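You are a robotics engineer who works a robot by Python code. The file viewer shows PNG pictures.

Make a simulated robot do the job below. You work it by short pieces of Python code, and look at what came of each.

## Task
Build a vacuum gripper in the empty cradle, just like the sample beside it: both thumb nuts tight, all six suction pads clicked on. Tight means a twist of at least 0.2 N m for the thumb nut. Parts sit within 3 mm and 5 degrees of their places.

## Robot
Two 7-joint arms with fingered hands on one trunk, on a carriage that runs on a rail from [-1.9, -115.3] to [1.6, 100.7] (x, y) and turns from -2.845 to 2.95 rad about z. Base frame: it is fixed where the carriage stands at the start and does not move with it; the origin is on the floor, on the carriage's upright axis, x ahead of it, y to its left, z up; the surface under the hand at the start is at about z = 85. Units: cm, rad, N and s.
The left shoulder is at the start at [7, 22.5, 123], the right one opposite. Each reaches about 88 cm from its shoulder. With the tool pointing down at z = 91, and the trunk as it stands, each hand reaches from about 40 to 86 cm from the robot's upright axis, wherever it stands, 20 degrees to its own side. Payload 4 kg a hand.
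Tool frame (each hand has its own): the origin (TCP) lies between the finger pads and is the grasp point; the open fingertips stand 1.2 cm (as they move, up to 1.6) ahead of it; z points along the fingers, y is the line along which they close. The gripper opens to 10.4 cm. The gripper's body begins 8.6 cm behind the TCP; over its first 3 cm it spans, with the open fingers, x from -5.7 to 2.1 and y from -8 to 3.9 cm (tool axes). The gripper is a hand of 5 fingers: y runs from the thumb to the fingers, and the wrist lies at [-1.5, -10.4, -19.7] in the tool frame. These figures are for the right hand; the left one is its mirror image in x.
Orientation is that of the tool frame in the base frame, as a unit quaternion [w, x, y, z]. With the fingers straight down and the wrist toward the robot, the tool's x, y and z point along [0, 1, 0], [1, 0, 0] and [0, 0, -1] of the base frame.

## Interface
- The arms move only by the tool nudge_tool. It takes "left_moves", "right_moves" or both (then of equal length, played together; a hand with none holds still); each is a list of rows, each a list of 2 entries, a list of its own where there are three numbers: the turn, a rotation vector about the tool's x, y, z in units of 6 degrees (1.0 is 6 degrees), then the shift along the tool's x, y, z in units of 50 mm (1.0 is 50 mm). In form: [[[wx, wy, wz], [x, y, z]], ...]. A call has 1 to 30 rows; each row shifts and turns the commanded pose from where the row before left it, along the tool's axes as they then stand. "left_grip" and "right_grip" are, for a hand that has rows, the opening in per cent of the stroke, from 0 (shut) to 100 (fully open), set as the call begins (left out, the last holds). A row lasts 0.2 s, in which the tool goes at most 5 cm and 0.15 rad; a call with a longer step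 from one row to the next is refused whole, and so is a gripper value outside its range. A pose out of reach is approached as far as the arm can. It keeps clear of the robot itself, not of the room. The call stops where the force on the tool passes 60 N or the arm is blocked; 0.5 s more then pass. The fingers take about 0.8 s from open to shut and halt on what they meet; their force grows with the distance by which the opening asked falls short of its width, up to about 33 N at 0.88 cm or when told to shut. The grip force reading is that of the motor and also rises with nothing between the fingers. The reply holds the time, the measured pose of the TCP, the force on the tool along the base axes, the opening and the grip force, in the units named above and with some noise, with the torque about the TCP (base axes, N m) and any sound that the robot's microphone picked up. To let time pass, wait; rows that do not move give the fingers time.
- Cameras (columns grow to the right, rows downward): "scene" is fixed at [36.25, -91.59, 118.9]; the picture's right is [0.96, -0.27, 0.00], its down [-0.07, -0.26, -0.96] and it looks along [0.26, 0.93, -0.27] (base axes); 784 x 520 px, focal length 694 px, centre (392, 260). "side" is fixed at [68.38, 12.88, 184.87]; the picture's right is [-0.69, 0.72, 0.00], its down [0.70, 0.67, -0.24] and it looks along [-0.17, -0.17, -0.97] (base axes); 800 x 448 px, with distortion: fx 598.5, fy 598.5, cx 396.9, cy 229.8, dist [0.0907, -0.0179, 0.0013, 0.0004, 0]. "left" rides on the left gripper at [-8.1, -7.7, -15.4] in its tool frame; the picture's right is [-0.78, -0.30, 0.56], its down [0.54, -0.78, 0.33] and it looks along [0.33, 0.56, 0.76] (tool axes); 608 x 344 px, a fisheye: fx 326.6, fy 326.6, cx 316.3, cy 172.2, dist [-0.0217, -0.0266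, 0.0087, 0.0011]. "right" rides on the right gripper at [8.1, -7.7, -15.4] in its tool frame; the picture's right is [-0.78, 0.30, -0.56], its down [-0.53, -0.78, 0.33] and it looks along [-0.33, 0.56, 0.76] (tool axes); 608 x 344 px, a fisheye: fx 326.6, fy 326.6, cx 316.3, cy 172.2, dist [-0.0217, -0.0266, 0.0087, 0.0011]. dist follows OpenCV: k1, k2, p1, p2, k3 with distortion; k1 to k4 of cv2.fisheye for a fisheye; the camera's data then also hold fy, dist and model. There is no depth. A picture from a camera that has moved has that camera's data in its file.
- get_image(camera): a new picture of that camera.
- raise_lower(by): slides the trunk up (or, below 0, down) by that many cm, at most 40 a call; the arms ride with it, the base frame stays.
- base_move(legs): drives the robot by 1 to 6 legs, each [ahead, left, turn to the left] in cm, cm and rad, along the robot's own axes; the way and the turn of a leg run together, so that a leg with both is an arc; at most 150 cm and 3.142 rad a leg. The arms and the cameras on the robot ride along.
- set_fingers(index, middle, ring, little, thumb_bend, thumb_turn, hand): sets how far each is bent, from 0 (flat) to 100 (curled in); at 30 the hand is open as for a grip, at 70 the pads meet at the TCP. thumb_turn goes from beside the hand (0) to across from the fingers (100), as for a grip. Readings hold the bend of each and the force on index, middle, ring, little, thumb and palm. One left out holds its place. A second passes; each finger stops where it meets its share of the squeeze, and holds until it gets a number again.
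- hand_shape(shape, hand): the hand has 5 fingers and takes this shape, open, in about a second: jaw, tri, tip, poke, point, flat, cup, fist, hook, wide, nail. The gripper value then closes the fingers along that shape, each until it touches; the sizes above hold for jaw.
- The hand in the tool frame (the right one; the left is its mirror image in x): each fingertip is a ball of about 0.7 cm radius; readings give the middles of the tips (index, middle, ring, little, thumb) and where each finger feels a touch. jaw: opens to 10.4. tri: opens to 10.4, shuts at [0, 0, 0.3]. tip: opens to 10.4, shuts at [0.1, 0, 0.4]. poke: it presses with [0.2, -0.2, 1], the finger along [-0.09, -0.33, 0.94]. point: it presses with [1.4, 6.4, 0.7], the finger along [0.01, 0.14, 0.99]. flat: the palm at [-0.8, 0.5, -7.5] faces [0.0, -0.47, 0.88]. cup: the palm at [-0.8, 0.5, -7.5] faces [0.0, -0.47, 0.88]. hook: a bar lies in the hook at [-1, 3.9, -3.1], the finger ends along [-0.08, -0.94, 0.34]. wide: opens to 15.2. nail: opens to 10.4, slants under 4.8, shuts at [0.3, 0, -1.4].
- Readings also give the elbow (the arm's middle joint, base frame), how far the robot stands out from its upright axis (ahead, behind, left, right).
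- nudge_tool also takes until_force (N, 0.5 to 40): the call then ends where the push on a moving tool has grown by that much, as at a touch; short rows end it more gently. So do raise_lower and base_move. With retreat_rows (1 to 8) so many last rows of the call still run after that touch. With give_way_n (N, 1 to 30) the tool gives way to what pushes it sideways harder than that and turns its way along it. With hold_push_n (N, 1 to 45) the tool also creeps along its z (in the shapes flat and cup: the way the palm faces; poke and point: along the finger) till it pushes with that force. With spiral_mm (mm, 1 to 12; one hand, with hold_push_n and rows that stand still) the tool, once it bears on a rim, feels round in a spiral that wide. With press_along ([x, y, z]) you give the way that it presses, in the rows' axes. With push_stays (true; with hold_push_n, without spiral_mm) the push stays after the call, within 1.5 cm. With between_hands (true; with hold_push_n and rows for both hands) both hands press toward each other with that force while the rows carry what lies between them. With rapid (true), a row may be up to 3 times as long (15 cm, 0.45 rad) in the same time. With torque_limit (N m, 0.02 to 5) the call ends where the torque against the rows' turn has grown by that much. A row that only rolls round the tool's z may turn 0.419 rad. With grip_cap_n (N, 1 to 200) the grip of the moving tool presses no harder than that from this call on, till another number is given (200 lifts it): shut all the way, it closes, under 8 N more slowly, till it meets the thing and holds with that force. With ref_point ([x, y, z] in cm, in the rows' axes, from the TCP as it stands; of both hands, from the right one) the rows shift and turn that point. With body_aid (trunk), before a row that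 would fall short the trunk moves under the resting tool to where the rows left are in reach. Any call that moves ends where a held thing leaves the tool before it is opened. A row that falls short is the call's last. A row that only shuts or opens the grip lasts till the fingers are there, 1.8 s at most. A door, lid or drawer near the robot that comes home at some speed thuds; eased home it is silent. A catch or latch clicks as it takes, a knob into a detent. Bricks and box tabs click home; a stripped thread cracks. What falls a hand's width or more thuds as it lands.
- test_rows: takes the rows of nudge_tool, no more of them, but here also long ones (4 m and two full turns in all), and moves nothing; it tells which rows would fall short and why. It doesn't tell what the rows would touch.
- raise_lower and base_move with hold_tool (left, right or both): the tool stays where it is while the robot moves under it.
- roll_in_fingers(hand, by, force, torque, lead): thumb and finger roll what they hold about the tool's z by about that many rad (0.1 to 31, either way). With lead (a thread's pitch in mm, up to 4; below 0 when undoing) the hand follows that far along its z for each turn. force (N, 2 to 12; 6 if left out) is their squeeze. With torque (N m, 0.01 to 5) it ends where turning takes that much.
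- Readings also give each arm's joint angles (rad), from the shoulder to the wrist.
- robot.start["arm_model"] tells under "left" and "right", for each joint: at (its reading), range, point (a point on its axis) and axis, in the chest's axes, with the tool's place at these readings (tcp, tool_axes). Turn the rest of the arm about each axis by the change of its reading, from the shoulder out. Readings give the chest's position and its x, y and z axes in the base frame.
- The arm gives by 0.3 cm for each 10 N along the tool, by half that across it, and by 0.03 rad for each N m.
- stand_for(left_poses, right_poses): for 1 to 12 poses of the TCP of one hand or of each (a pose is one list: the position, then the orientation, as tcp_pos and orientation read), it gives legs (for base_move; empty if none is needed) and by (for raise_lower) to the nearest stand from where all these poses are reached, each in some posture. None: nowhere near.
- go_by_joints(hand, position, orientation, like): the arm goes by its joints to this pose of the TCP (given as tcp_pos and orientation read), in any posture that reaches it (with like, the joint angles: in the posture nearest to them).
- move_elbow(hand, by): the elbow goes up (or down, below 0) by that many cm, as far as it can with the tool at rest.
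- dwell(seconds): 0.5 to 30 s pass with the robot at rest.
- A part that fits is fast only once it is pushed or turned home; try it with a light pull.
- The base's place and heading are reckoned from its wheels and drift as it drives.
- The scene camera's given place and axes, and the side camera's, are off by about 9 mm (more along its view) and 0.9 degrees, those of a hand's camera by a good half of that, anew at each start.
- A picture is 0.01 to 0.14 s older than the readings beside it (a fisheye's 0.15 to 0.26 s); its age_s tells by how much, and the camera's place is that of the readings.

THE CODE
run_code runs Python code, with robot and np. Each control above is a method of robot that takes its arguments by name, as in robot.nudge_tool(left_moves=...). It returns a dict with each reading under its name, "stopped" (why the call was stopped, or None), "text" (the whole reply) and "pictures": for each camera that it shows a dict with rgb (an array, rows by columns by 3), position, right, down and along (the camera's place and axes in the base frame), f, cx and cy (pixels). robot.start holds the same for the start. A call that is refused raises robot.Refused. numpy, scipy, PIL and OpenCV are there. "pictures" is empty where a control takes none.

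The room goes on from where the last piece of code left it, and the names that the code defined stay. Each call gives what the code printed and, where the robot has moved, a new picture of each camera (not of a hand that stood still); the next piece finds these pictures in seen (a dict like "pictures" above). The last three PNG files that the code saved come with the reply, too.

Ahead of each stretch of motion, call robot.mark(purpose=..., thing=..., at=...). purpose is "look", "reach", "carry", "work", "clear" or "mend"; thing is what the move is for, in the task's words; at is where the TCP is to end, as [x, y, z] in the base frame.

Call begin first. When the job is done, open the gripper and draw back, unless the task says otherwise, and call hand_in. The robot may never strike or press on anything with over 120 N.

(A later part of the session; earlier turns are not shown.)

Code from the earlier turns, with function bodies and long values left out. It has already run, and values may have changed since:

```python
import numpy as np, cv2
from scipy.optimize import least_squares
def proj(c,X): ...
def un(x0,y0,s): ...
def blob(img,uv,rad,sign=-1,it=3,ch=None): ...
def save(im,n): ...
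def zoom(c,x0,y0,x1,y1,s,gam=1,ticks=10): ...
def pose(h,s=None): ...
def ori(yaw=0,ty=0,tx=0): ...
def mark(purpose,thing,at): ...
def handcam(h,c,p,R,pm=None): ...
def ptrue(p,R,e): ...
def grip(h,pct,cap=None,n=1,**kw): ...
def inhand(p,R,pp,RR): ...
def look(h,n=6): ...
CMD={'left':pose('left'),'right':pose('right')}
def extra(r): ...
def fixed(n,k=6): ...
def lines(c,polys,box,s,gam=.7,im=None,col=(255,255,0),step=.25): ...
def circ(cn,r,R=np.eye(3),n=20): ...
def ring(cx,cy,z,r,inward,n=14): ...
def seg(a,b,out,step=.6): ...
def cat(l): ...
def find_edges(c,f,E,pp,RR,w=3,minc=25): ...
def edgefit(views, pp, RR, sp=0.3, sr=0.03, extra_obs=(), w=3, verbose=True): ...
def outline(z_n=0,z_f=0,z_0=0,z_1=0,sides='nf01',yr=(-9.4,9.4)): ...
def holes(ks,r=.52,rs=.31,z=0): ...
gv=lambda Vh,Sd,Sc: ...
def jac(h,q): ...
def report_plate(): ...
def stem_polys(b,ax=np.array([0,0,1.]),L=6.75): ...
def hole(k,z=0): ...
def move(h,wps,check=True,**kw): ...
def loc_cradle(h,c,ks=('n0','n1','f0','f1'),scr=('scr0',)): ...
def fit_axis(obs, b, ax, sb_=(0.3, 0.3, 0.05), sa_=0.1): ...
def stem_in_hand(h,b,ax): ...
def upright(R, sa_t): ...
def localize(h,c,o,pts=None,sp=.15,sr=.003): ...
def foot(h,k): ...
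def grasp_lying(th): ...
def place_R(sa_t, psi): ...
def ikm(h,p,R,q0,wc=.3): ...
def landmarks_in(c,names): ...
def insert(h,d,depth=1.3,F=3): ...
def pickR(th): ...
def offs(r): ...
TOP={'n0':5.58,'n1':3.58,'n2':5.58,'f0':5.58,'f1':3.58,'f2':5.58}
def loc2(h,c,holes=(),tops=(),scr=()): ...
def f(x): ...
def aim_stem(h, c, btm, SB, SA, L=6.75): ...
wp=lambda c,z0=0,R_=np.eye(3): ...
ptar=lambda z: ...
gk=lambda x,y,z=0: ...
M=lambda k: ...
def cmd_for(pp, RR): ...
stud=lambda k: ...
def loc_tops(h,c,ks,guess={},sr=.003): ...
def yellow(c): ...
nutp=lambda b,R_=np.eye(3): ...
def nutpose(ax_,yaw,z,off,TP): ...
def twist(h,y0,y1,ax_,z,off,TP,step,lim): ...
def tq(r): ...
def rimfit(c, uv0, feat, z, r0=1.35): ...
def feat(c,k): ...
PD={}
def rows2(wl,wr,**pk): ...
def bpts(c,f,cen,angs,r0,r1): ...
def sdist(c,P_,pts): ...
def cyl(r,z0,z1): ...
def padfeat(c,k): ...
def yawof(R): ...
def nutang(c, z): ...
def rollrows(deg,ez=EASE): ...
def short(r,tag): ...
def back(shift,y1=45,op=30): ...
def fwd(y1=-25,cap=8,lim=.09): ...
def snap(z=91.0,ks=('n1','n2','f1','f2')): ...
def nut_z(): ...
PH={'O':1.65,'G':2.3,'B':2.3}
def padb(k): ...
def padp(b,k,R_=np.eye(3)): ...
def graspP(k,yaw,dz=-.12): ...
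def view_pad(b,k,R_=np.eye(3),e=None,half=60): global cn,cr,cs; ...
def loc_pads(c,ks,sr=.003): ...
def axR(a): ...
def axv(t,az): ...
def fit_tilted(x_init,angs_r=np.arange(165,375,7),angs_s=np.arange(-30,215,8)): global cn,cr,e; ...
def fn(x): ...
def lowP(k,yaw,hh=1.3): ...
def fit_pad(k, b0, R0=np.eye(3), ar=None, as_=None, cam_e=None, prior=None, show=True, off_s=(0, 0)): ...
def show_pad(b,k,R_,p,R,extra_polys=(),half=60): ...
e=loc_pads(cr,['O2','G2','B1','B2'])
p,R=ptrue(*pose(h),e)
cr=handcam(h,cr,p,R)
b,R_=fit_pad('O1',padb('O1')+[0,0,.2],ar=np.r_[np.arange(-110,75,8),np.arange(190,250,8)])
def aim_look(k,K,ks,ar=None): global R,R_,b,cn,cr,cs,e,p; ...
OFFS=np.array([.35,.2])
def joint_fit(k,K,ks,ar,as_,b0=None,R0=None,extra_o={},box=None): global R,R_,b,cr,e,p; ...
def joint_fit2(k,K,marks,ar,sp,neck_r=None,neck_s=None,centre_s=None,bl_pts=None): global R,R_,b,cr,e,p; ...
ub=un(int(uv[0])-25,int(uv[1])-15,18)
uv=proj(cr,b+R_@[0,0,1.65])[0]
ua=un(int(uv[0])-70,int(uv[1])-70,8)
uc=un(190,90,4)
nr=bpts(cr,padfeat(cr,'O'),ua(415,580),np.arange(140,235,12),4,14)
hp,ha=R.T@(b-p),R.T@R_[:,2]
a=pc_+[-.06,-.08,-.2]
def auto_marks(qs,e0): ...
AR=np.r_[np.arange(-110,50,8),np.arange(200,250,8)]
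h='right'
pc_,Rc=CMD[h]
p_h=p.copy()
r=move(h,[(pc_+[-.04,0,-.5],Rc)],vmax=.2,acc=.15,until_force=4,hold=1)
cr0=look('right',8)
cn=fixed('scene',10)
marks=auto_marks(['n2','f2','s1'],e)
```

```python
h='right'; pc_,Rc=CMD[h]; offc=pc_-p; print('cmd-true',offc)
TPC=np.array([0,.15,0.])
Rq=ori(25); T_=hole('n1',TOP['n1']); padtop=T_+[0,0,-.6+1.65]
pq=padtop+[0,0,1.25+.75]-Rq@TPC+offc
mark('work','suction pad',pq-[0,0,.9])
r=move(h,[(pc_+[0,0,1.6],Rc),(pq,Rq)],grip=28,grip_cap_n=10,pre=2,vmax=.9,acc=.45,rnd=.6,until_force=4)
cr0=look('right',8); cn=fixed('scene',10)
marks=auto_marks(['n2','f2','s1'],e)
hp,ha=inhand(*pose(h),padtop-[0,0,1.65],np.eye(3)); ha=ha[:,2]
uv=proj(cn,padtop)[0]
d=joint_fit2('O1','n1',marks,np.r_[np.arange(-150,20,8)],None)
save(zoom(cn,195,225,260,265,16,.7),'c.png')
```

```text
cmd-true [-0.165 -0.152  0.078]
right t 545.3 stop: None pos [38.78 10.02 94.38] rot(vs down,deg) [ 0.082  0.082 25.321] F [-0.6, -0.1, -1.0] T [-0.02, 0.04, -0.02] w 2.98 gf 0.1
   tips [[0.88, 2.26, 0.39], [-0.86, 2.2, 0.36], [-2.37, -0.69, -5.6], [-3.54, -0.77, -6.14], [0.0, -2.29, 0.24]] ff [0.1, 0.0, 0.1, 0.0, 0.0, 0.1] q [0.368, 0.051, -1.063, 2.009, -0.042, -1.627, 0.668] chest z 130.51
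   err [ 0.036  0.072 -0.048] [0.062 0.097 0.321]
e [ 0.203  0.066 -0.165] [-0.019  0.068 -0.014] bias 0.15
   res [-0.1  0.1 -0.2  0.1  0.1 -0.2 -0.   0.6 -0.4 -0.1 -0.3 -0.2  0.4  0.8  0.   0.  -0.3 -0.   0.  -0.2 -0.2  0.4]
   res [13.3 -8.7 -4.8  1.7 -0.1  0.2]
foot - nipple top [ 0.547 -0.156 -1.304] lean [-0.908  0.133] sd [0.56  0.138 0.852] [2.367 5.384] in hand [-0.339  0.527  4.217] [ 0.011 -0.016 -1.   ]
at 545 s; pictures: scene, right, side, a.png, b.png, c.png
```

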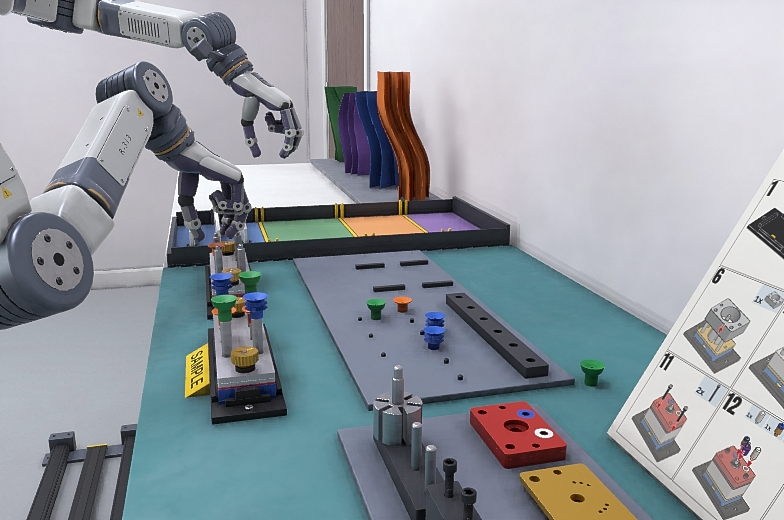

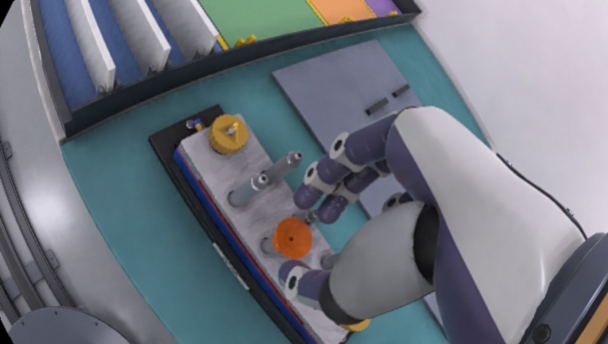

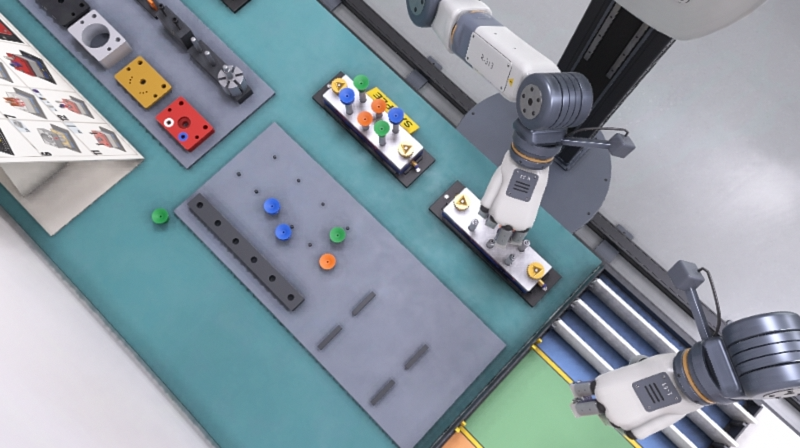

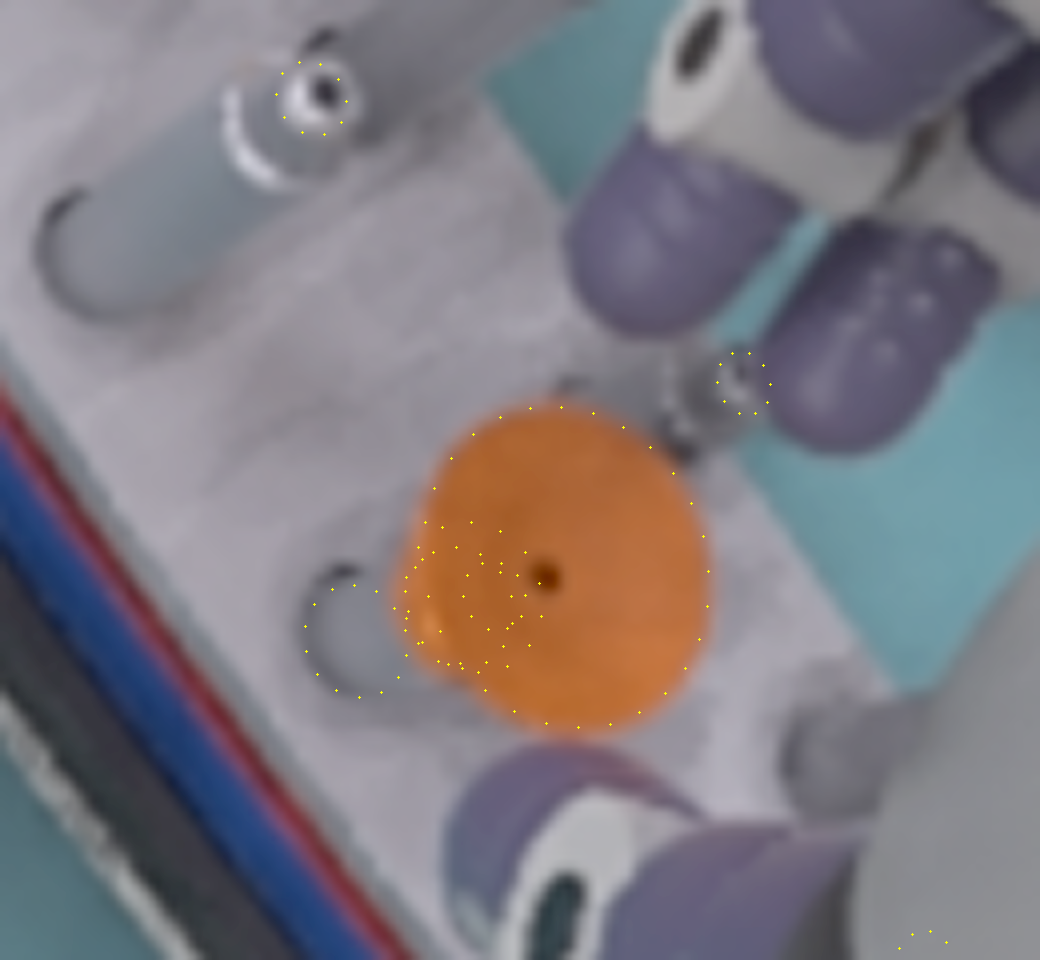

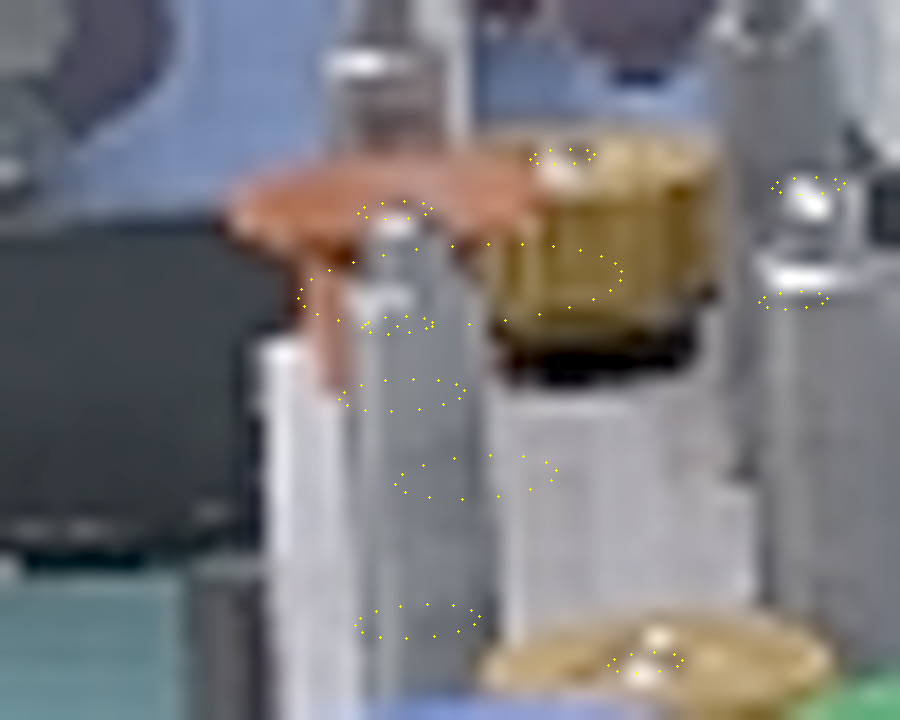

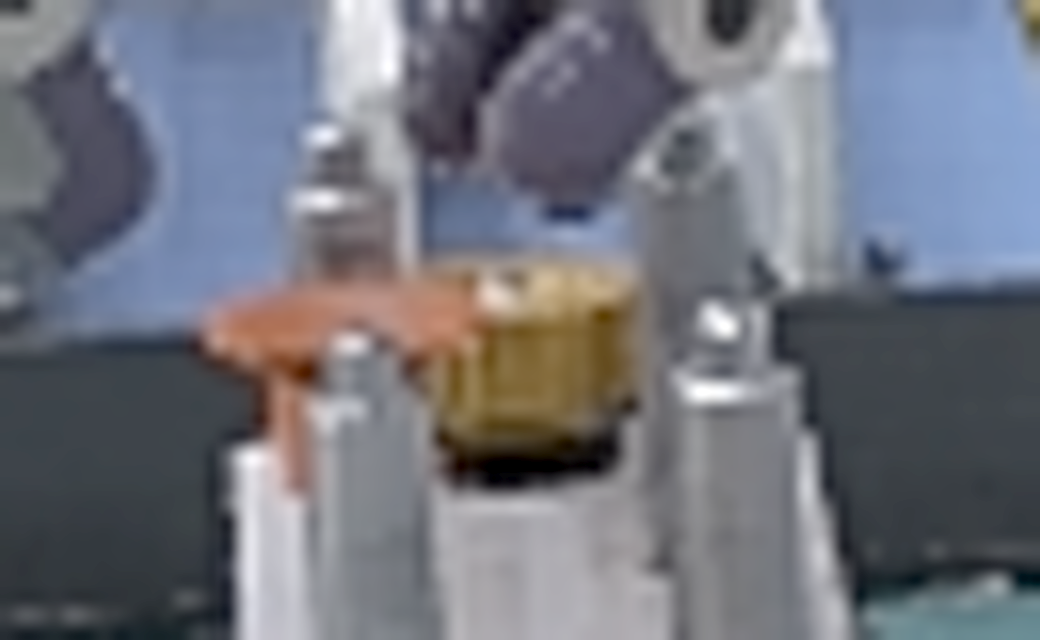

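```python
h='right'; pc_,Rc=CMD[h]
mark('work','suction pad',pc_-[0,0,.9])
r=move(h,[(pc_+[-.04,0,-.45],Rc),(pc_+[-.04,0,-1.6],Rc)],grip=0,grip_cap_n=8,pre=3,vmax=.16,acc=.2,rnd=.1,until_force=10,hold=1); print(r.get('right_touch'),r.get('heard')); print(r['text'][-400:])
cn=fixed('scene',8); save(zoom(cn,195,225,260,265,16,.7),'c.png'); cr0=look('right',4); save(zoom(cr0,250,170,380,290,7,.7),'a.png')
```

```text
right t 549.6 stop: stopped in row 15 (right hand): the force on the tool changed by as much as was asked; the commanded pose now lies on the row's line, as far along as the tool got pos [38.8  10.15 93.38] rot(vs down,deg) [ 0.163 -0.327 25.163] F [-0.4, 0.9, 0.8] T [0.01, -0.03, -0.02] w 0.0 gf 7.6
   tips [[0.78, 0.28, 0.39], [-0.91, 0.37, 0.29], [-2.45, -0.43, -6.66], [-3.72, -0.47, -7.14], [0.03, -0.36, 0.22]] ff [0.1, 0.0, 0.0, 0.0, 0.0, 0.1] q [0.354, 0.061, -1.07, 1.993, -0.058, -1.588, 0.675] chest z 130.5
   err [0.096 0.202 0.552] [ 0.228 -0.281  0.163]
   > heard: snap
   > stopped in row 15 (right hand): the force on the tool changed by as much as was asked; the commanded pose now lies on the row's line, as far along as the tool got
None snap
ft (down, up): [-80.1, 13.9]
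robot x, y, heading: [-0.14, -0.08, -0.0]
stands out: [56.4, 22.8, 122.9, 137.5]
chest position: [-0.08, -0.03, 130.5]
chest axes: [[1.0, 0.0, 0.0003], [0.0, 1.0, 0.0001], [-0.0003, -0.0001, 1.0]]
heard: snap
stopped in row 15 (right hand): the force on the tool changed by as much as was asked; the commanded pose now lies on the row's line, as far along as the tool got
at 550 s; pictures: scene, right, side, c.png, a.png
```

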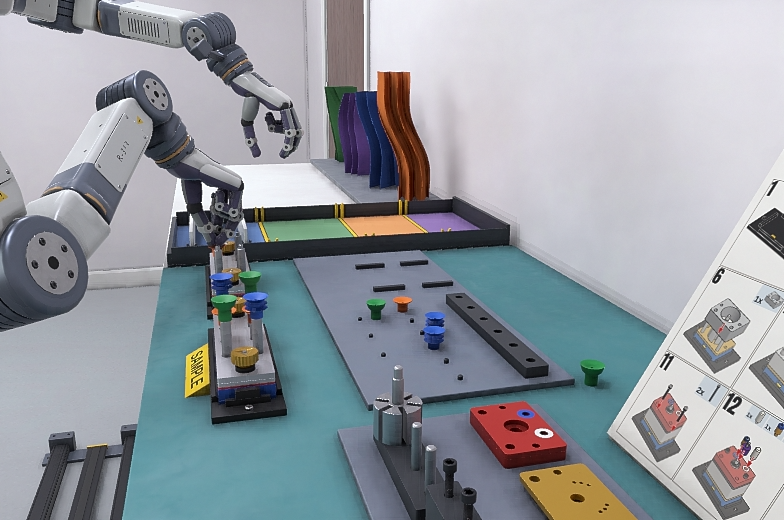

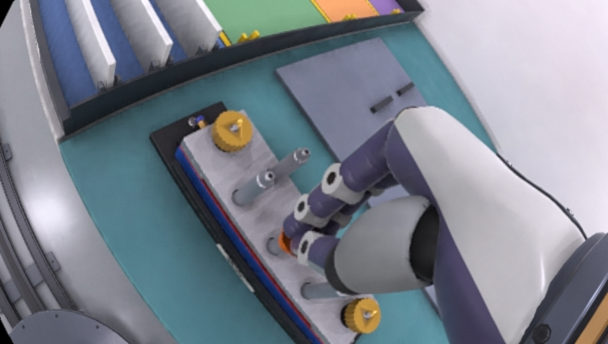

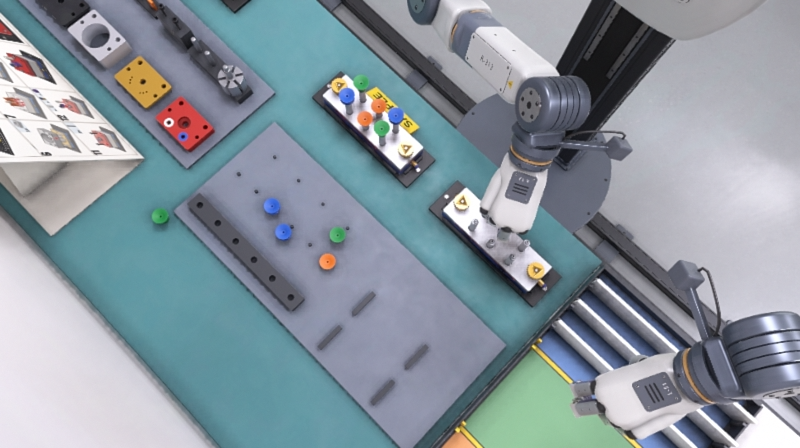

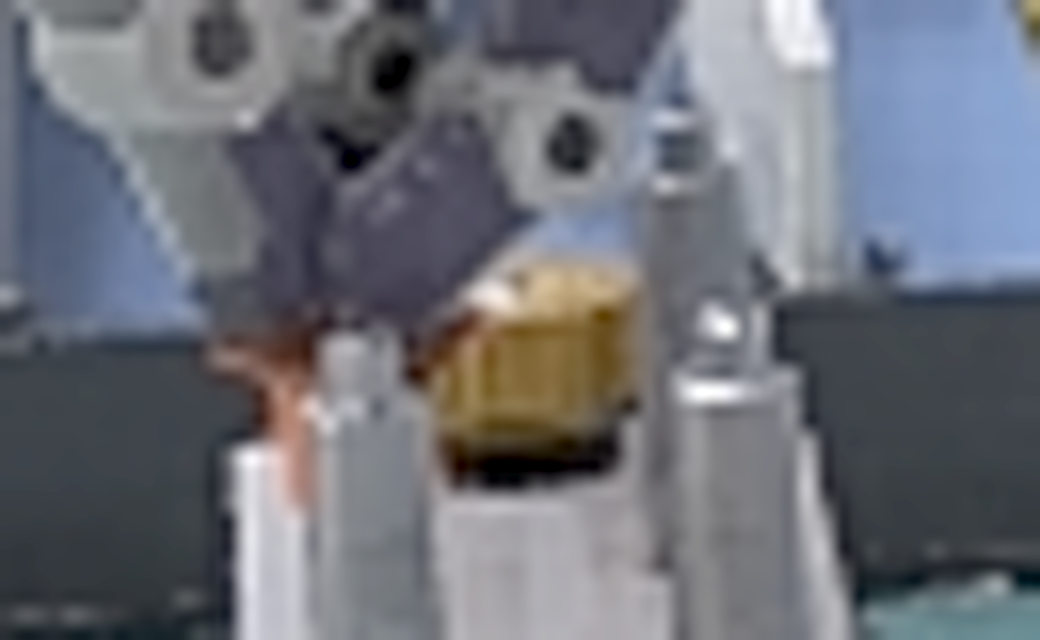

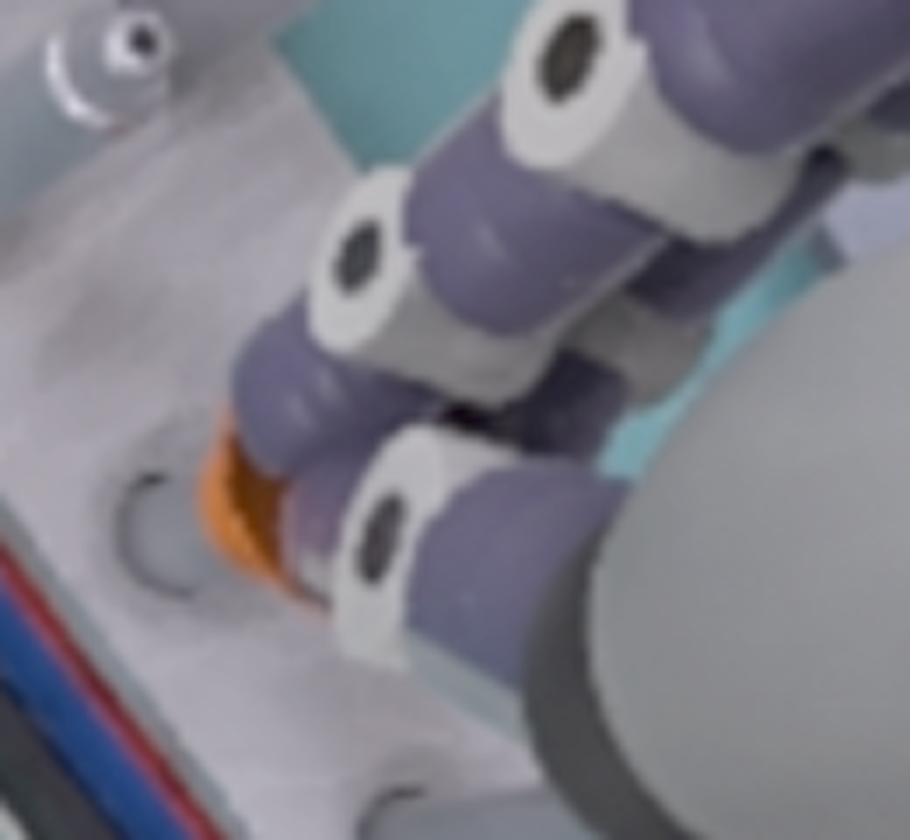

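```python
h='right'; pc_,Rc=CMD[h]; print(pc_-pose(h)[0])
mark('work','suction pad',pc_-[0,0,2])
r=move(h,[(pc_+[0,0,.45],Rc)],vmax=.5,acc=.6,quiet=True)
r=move(h,[(pc_+[0,0,-2.05],Rc)],grip=28,grip_cap_n=10,pre=2,vmax=.6,acc=.4,until_force=3)
r=grip(h,11,cap=4,n=1); print(r.get('right_touch'))
pc2,_=CMD[h]
r=move(h,[(pc2+[0,0,.75],Rc)],vmax=.12,acc=.2,until_force=2,hold=2); print(r.get('right_touch'),r.get('heard'))
cn=fixed('scene',8); save(zoom(cn,195,225,260,265,16,.7),'c.png'); cr0=look('right',4); save(zoom(cr0,250,170,380,290,7,.7),'a.png')
```

```text
[-0.096 -0.202  0.   ]
right t 553.1 stop: None pos [38.7  10.02 91.29] rot(vs down,deg) [ 0.245 -0.245 25.066] F [0.1, 0.9, 0.2] T [-0.01, 0.02, 0.01] w 2.84 gf 0.0
   tips [[0.89, 2.16, 0.46], [-0.78, 2.19, 0.38], [-2.46, -0.66, -5.6], [-3.59, -0.8, -6.25], [-0.08, -2.24, 0.39]] ff [0.1, 0.2, 0.0, 0.0, 0.1, 0.0] q [0.33, 0.077, -1.08, 1.957, -0.073, -1.527, 0.684] chest z 130.51
   err [-0.004  0.072 -0.04 ] [ 0.29  -0.185  0.066]
right t 554.5 stop: None pos [38.74 10.   91.3 ] rot(vs down,deg) [ 0.163 -0.327 25.163] F [0.5, 1.3, -1.0] T [0.0, -0.01, 0.01] w 1.4 gf 3.1
   tips [[0.9, 1.32, 0.33], [-0.78, 1.24, 0.4], [-2.46, -0.66, -5.6], [-3.59, -0.8, -6.25], [0.05, -1.34, 0.33]] ff [0.1, 0.9, 0.0, 0.0, 0.8, 0.0] q [0.33, 0.077, -1.08, 1.957, -0.073, -1.527, 0.684] chest z 130.51
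[None, [-0.43, 0.9, 0.38], None, None, [0.13, -1.0, -0.74]]
right t 555.8 stop: stopped in row 4 (right hand): the force on the tool changed by as much as was asked; the commanded pose now lies on the row's line, as far along as the tool got pos [38.86 10.04 91.42] rot(vs down,deg) [ 0.245 -0.408 25.163] F [-0.5, 0.2, -0.1] T [0.0, 0.0, -0.01] w 1.24 gf 2.8
   tips [[0.88, 1.15, 0.38], [-0.88, 1.24, 0.28], [-2.56, -0.61, -5.96], [-3.73, -0.72, -6.56], [0.02, -1.28, 0.14]] ff [0.4, 1.3, 0.0, 0.0, 1.5, 0.0] q [0.332, 0.075, -1.079, 1.955, -0.073, -1.527, 0.684] chest z 130.51
   err [ 0.156  0.092 -0.66 ] [ 0.325 -0.343  0.163]
   > stopped in row 4 (right hand): the force on the tool changed by as much as was asked; the commanded pose now lies on the row's line, as far along as the tool got
[[0.72, 1.15, -0.74], [-0.51, 0.77, 0.31], None, None, [-0.02, -1.0, -0.78]] None
at 556 s; pictures: scene, right, side, c.png, a.png
```

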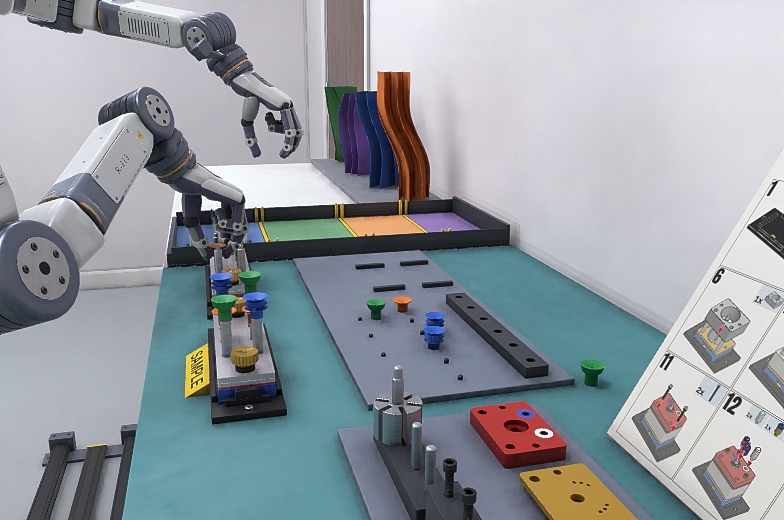

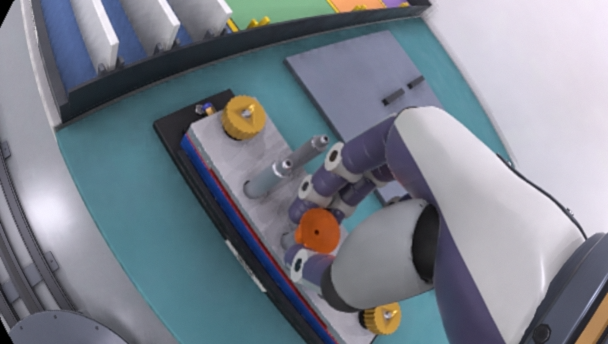

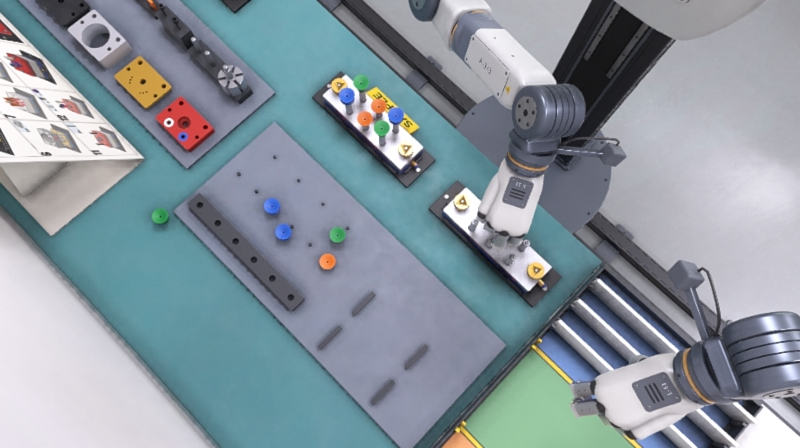

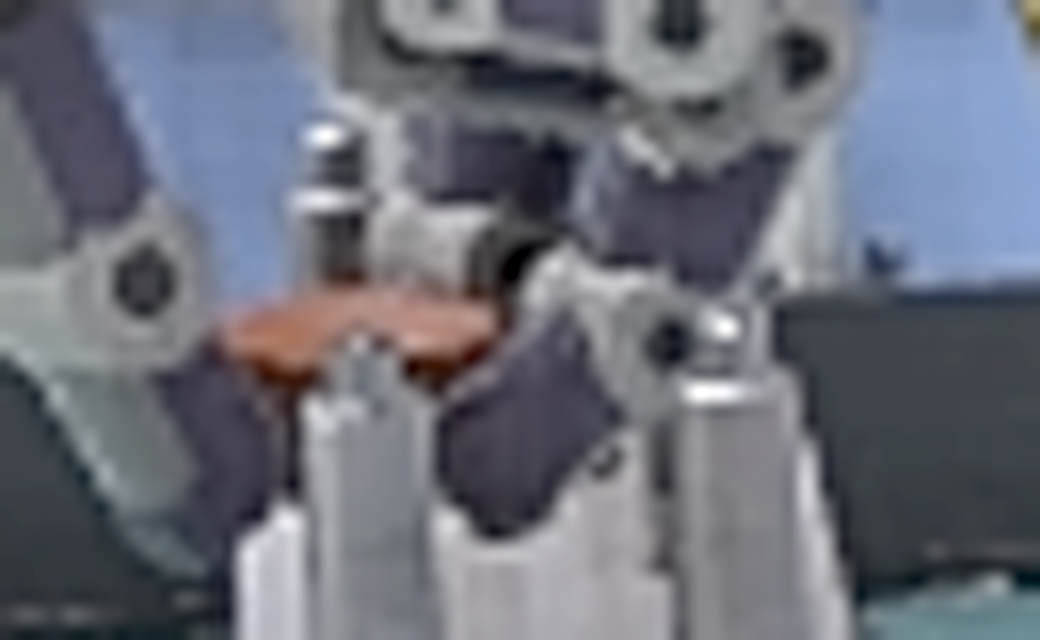

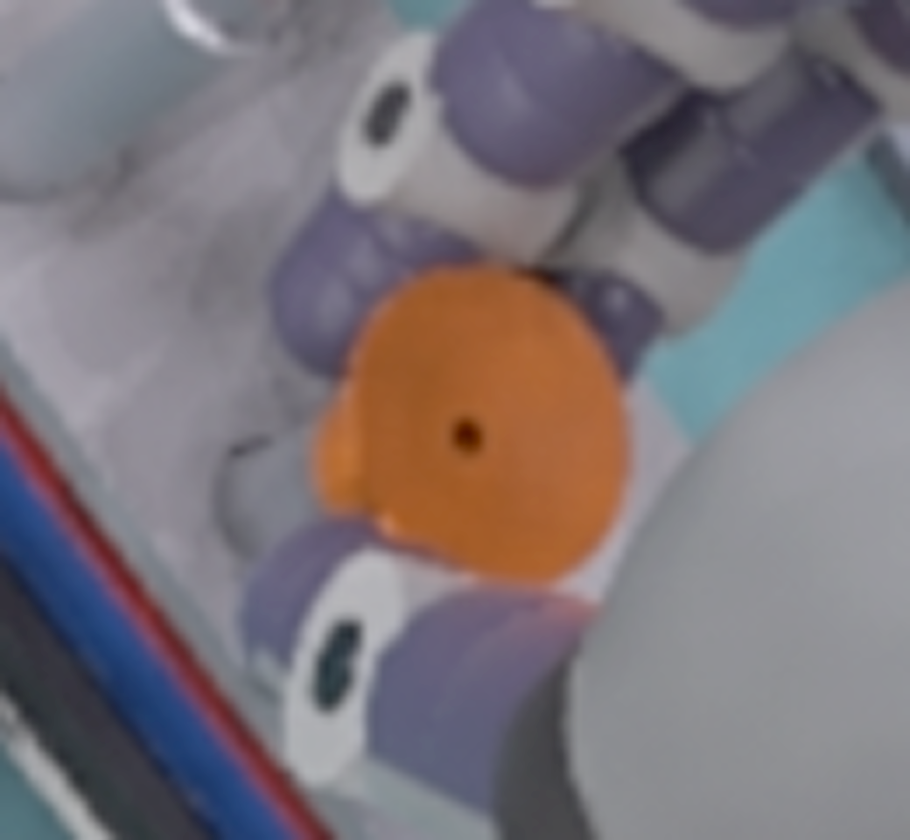

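```python
h='right'; pc_,Rc=CMD[h]
cs=fixed('side',6)
def remeasure(ks):
    for k in ks:
        X,r_,sd=rimfit(cs,proj(cs,PD[k])[0],padfeat(cs,k[0]),PD[k][2]); print(k,X-PD[k],round(r_,2),round(sd,3)); 
        if sd<.05 and abs(r_-1.31)<.06: PD[k]=X
remeasure(['O2','G2','B1','B2','G1'])
k='O2'; pg,Rg=lowP(k,68,1.22)
mark('reach','suction pad',pg)
wps=[(pc_+[0,0,4.6],Rc),(np.array([47,5,97.]),ori(38)),(pg+[-2,1.5,7],Rg),(pg+[0,0,2.5],Rg)]
r=move(h,wps,grip=30,grip_cap_n=10,pre=2,vmax=3.6,acc=.8,rnd=2.2,hold=2)
cr=look('right',6); e=loc_pads(cr,['O2','G2']); print(ptrue(*pose('right'),e)[0]-pg)
view_pad(padb(k),k,e=e); save(zoom(cn,195,225,260,265,16,.7),'c.png')
```

```text
O2 [ 0.004 -0.004  0.   ] 1.31 0.006
G2 [ 0.001 -0.     0.   ] 1.3 0.01
B1 [-0.001 -0.     0.   ] 1.34 0.033
B2 [ 0.002 -0.001  0.   ] 1.33 0.025
G1 [-0.001 -0.001  0.   ] 1.31 0.03
right t 560.4 stop: None pos [62.78 -7.16 89.49] rot(vs down,deg) [ 0.258 -0.086 67.987] F [-1.3, 0.2, -0.2] T [-0.02, 0.01, 0.03] w 3.21 gf 0.0
   tips [[0.82, 2.18, 0.41], [-0.8, 2.24, 0.39], [-2.56, -0.69, -5.54], [-3.58, -0.76, -6.16], [0.04, -2.27, 0.21]] ff [0.1, 0.0, 0.0, 0.1, 0.1, 0.0] q [0.791, 0.309, -0.752, 1.15, 1.14, -1.15, -0.778] chest z 130.53
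   err [ 0.293  0.249 -0.1  ] [ 0.247  0.069 -0.013]
   > left_mean force: [0.05, 0.14, -0.08]
   > right_mean force: [-0.12, -0.49, -0.07]
   O2 [-0.021 -0.006  0.   ] 1.311 0.063
   G2 [0.025 0.025 0.   ] 1.304 0.004
loc e [-0.08  -0.039  0.176] [ 0.011 -0.014  0.037] res [0.1 0.1]
[0.213 0.21  2.576]
at 560 s; pictures: scene, right, side, a.png, b.png, c.png
```

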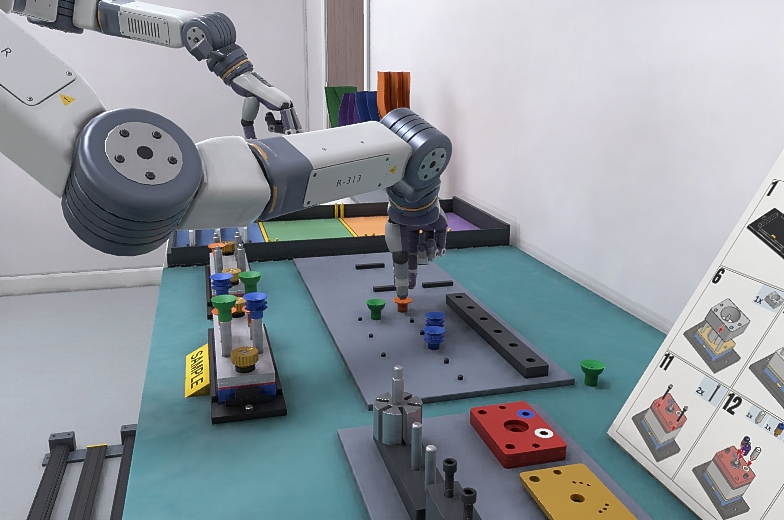

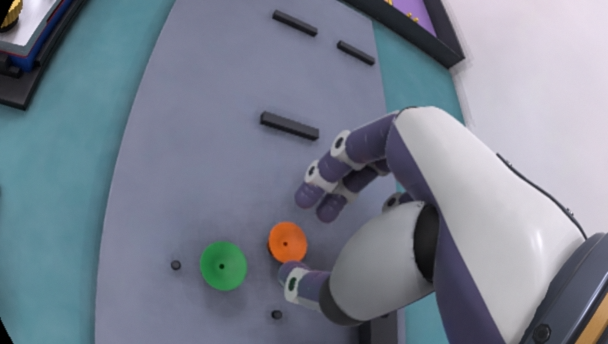

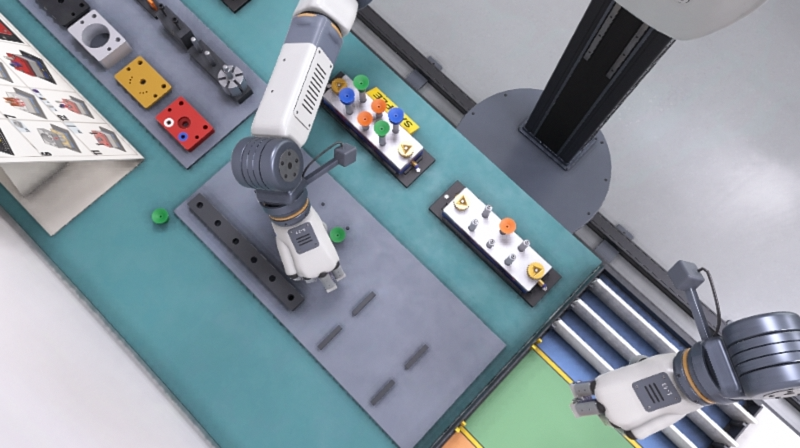

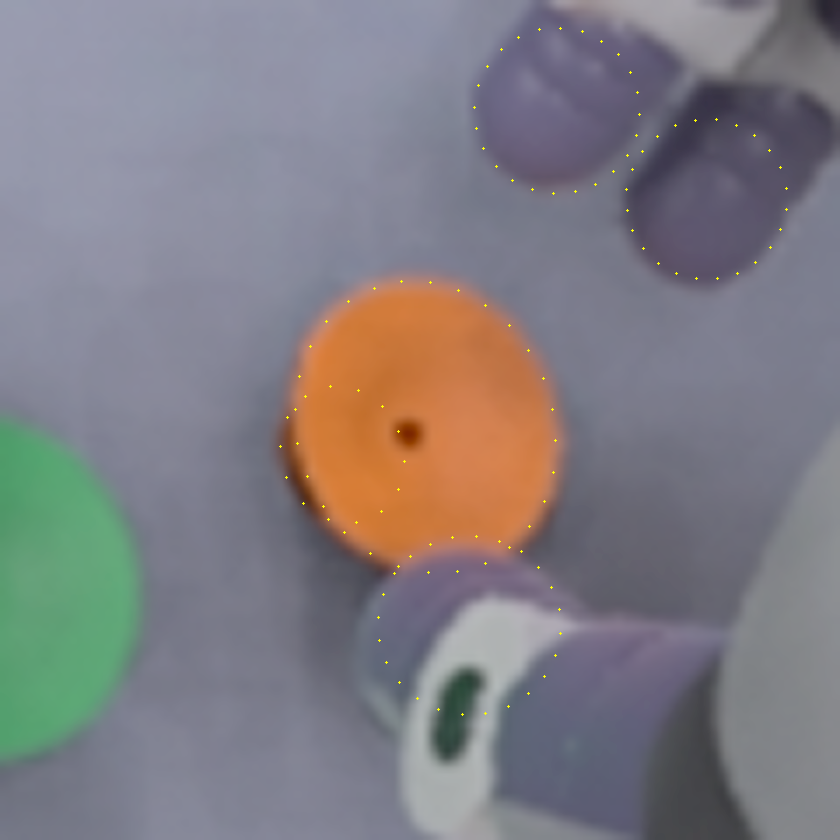

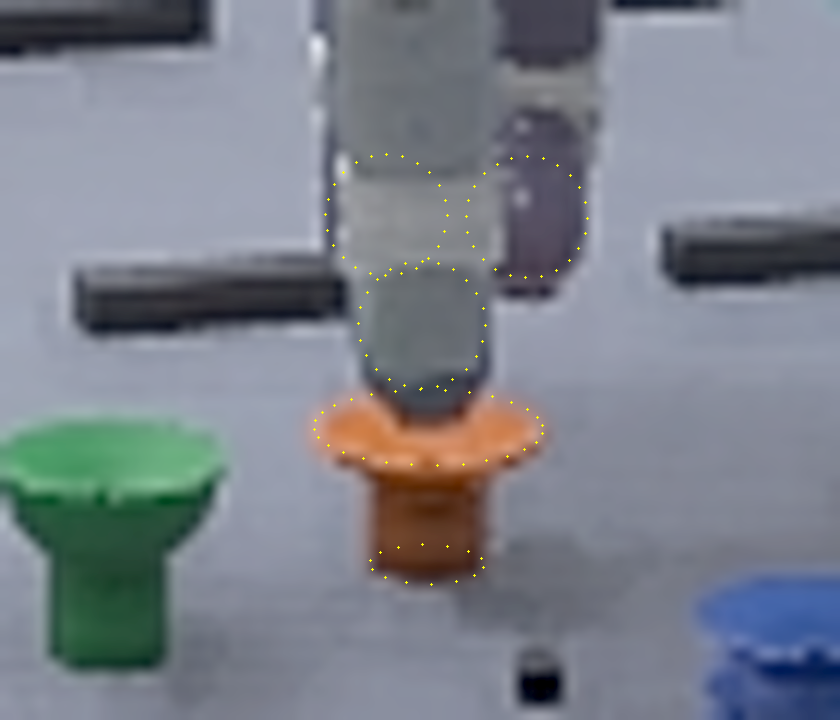

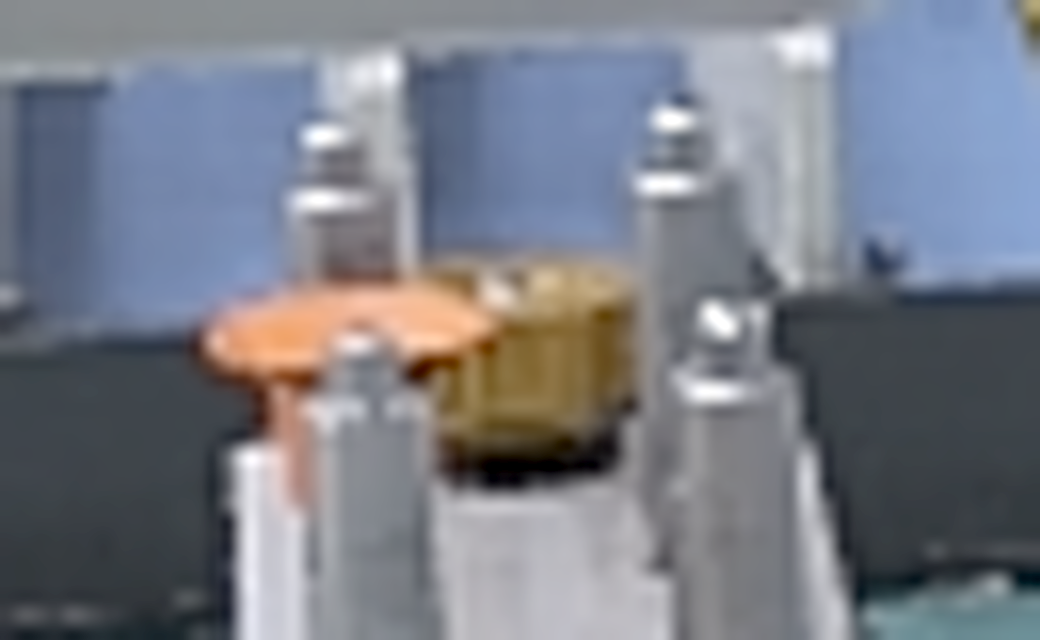

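```python
h='right'; pc_,Rc=CMD[h]; d=-np.array([.245,.175,2.46]); k='O2'
r=move(h,[(pc_+d*[1,1,.3],Rc),(pc_+d,Rc)],vmax=.6,acc=.3,rnd=.3,until_force=2)
r=grip(h,11,cap=3,n=1); print(r.get('right_touch')); extra(r)
cr=look('right',6); cn=fixed('scene',8); e=loc_pads(cr,['G2']); p,R=ptrue(*pose(h),e); cr=handcam(h,cr,p,R); print(p-pg)
AR=np.r_[np.arange(-110,50,8),np.arange(200,250,8)]
def prior_hand(b_,R2,zf=.62): 
    q=R.T@(b_-p); return np.array([(q[2]-zf)/.12])
b,R_=fit_pad(k,padb(k)+[0,0,.4],ar=AR,prior=prior_hand)
print('in hand',R.T@(b-p),R.T@R_[:,2]); show_pad(b,k,R_,p,R)
```

```text
right t 562.0 stop: None pos [62.39 -7.39 87.25] rot(vs down,deg) [ 0.258 -0.086 68.099] F [0.4, 0.3, 0.4] T [0.0, 0.0, 0.01] w 3.21 gf 0.0
   tips [[0.82, 2.18, 0.41], [-0.8, 2.24, 0.39], [-2.56, -0.69, -5.54], [-3.58, -0.76, -6.16], [0.04, -2.27, 0.21]] ff [0.0, 0.0, 0.1, 0.1, 0.0, 0.0] q [0.766, 0.297, -0.756, 1.11, 1.138, -1.112, -0.819] chest z 130.53
   err [0.148 0.194 0.12 ] [0.247 0.069 0.099]
right t 563.2 stop: None pos [62.39 -7.42 87.26] rot(vs down,deg) [ 0.172 -0.172 67.987] F [0.0, -0.8, -0.2] T [0.02, 0.01, 0.01] w 1.1 gf 2.5
   tips [[0.83, 1.09, 0.36], [-0.91, 1.19, 0.42], [-2.48, -0.66, -5.68], [-3.62, -0.75, -6.45], [-0.03, -1.23, 0.31]] ff [0.5, 0.4, 0.0, 0.1, 0.9, 0.0] q [0.766, 0.297, -0.756, 1.11, 1.138, -1.11, -0.819] chest z 130.53
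[[0.45, 0.88, -0.23], [-0.61, 0.84, 0.15], None, None, [-0.05, -0.7, -0.08]]
   > left_mean force: [-0.17, 0.09, 0.03]
   > right_mean force: [0.07, -0.02, 0.15]
   G2 [-0.033 -0.124  0.   ] 1.321 0.015
loc e [0.023 0.12  0.024] [-0.002  0.002 -0.005] res [0.]
[-0.074  0.109  0.194]
pad foot [62.254 -7.389 86.675] lean deg [8.055 1.571] sd [0.079 0.044 0.109] [0.72  1.031] bias 0.21 mad 0.1
in hand [ 0.114 -0.145  0.608] [-0.119  0.082 -0.99 ]
at 563 s; pictures: scene, right, side, a.png, b.png
```

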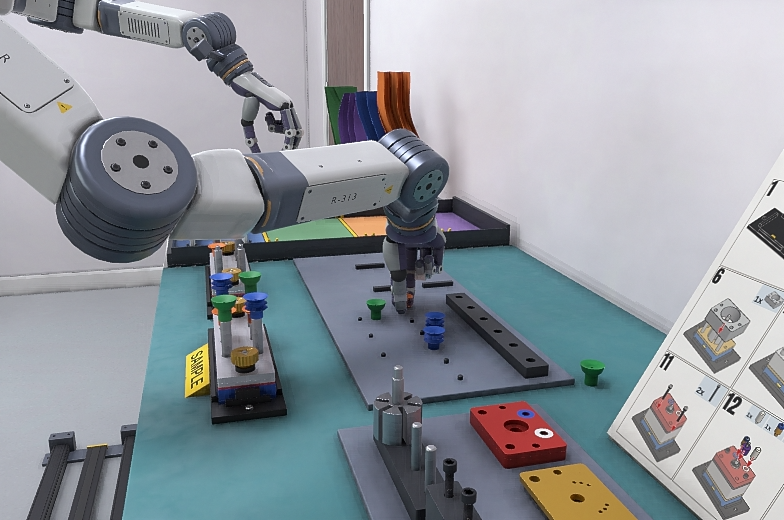

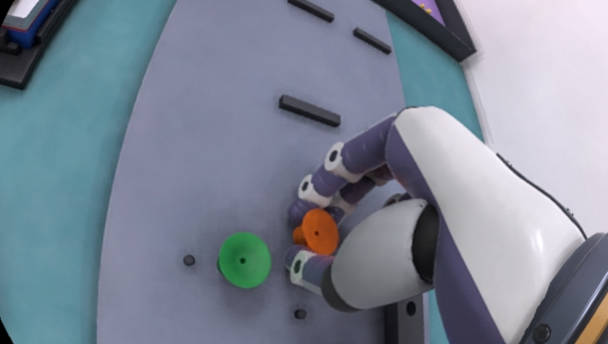

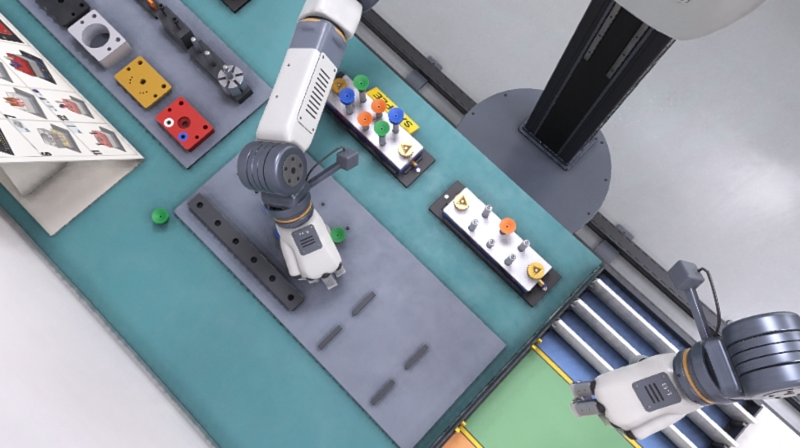

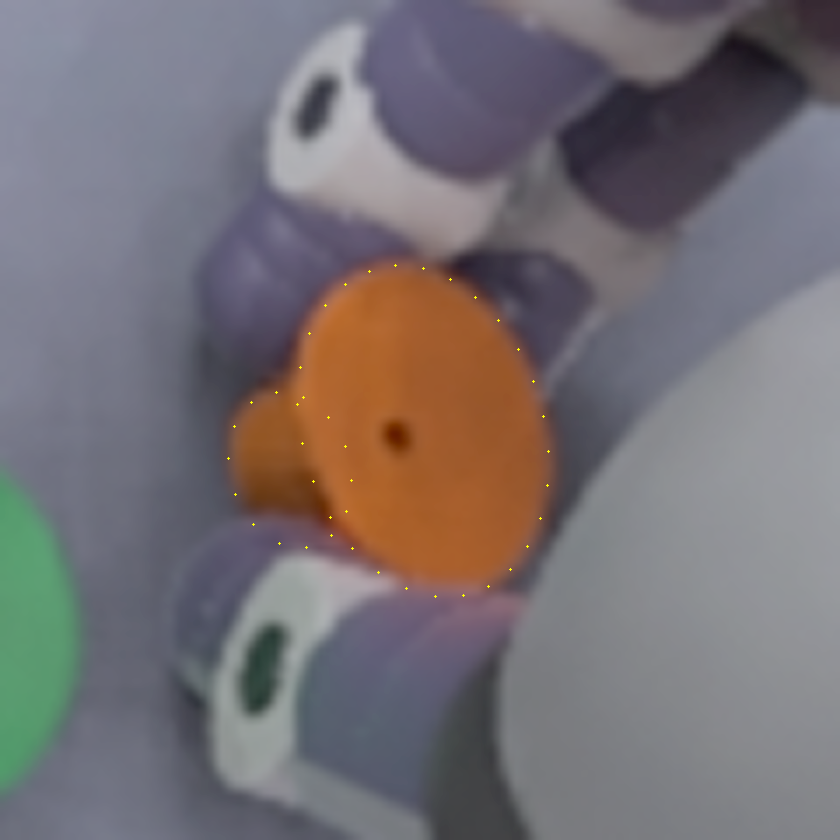

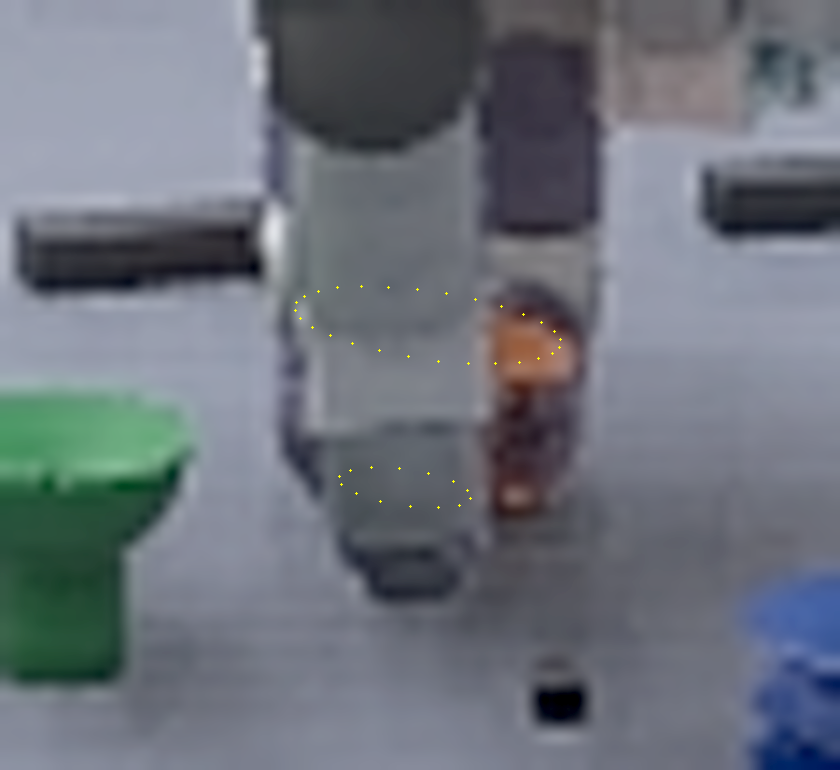

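```python
h='right'; pc_,Rc=CMD[h]; k='O2'; K='f1'; T_=hole(K,TOP[K])
hp=np.array([.08,-.11,.66]); ha=np.array([-.11,.06,-1.]); ha/=np.linalg.norm(ha)
Rp=upright(ori(49),np.array([-.045,.05,-1.])/np.linalg.norm([-.045,.05,-1.])); pp=T_+[0,0,1.0]-Rp@hp+[-.05,-.12,0]
mark('carry','suction pad',pp-[0,0,1.6])
wps=[(pc_+[0,0,5],Rc),(np.array([53,2,97.5]),ori(58)),(pp+[2,-1,4.3],Rp),(pp+[0,0,2.5],Rp),(pp,Rp)]
r=move(h,wps,vmax=3.4,wmax=.12,acc=.7,rnd=2.5,hold=2)
cr0=look('right',10); cn=fixed('scene',12); cs=fixed('side',6)
marks=auto_marks(['n2','f2','s1'],np.zeros(6)); print(marks)
d=joint_fit2(k,K,marks,AR,None)
im=zoom(cr0,170,70,390,320,4).copy()
for q,uv in marks.items(): cv2.circle(im,tuple(int(v) for v in (uv-[170,70]+.5)*4),2,(255,0,0),-1)
save(im,'c.png')
```

```text
right t 566.9 stop: None pos [42.3   9.98 92.82] rot(vs down,deg) [-1.337 -4.012 49.229] F [-0.3, 0.1, 0.4] T [-0.01, 0.01, 0.0] w 0.88 gf 1.0
   tips [[0.89, 1.08, 0.37], [-0.91, 1.19, 0.42], [-2.55, -0.68, -5.71], [-3.7, -0.73, -6.32], [-0.06, -1.28, 0.26]] ff [0.4, 0.3, 0.0, 0.0, 0.6, 0.0] q [0.48, 0.175, -1.04, 1.92, 0.283, -1.325, 0.305] chest z 130.53
   err [ 0.017 -0.021 -0.148] [-0.045 -0.258  0.248]
   > left_mean force: [-0.12, -0.42, -0.22]
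   > right_mean force: [-0.45, 0.27, 0.0]
{'n2': array([243.845, 171.141]), 'f2': array([293.45 , 167.875]), 's1': array([233.115, 126.099])}
e [0.123 0.288 0.049] [ 0.081 -0.027 -0.128] bias 0.15
   res [ 0.4 -0.1 -0.9 -1.3  0.4  0.7  0.4  0.4  0.  -0.6 -0.4 -0.3 -0.4 -0.2  0.2  0.5  0.5  0.4 -0.3 -0.2  0.3  0.1 -0.3 -0.3 -0.9  0.9  0.4]
   res [-0.2 -0.1 -0.7  0.6  3.5 -0.7]
foot - nipple top [0.214 0.223 0.854] lean [ 0.458 -3.529] sd [0.315 0.064 0.35 ] [1.189 2.144] in hand [0.041 0.023 0.716] [-0.094  0.012 -0.995]
at 567 s; pictures: scene, right, side, a.png, b.png, c.png
```

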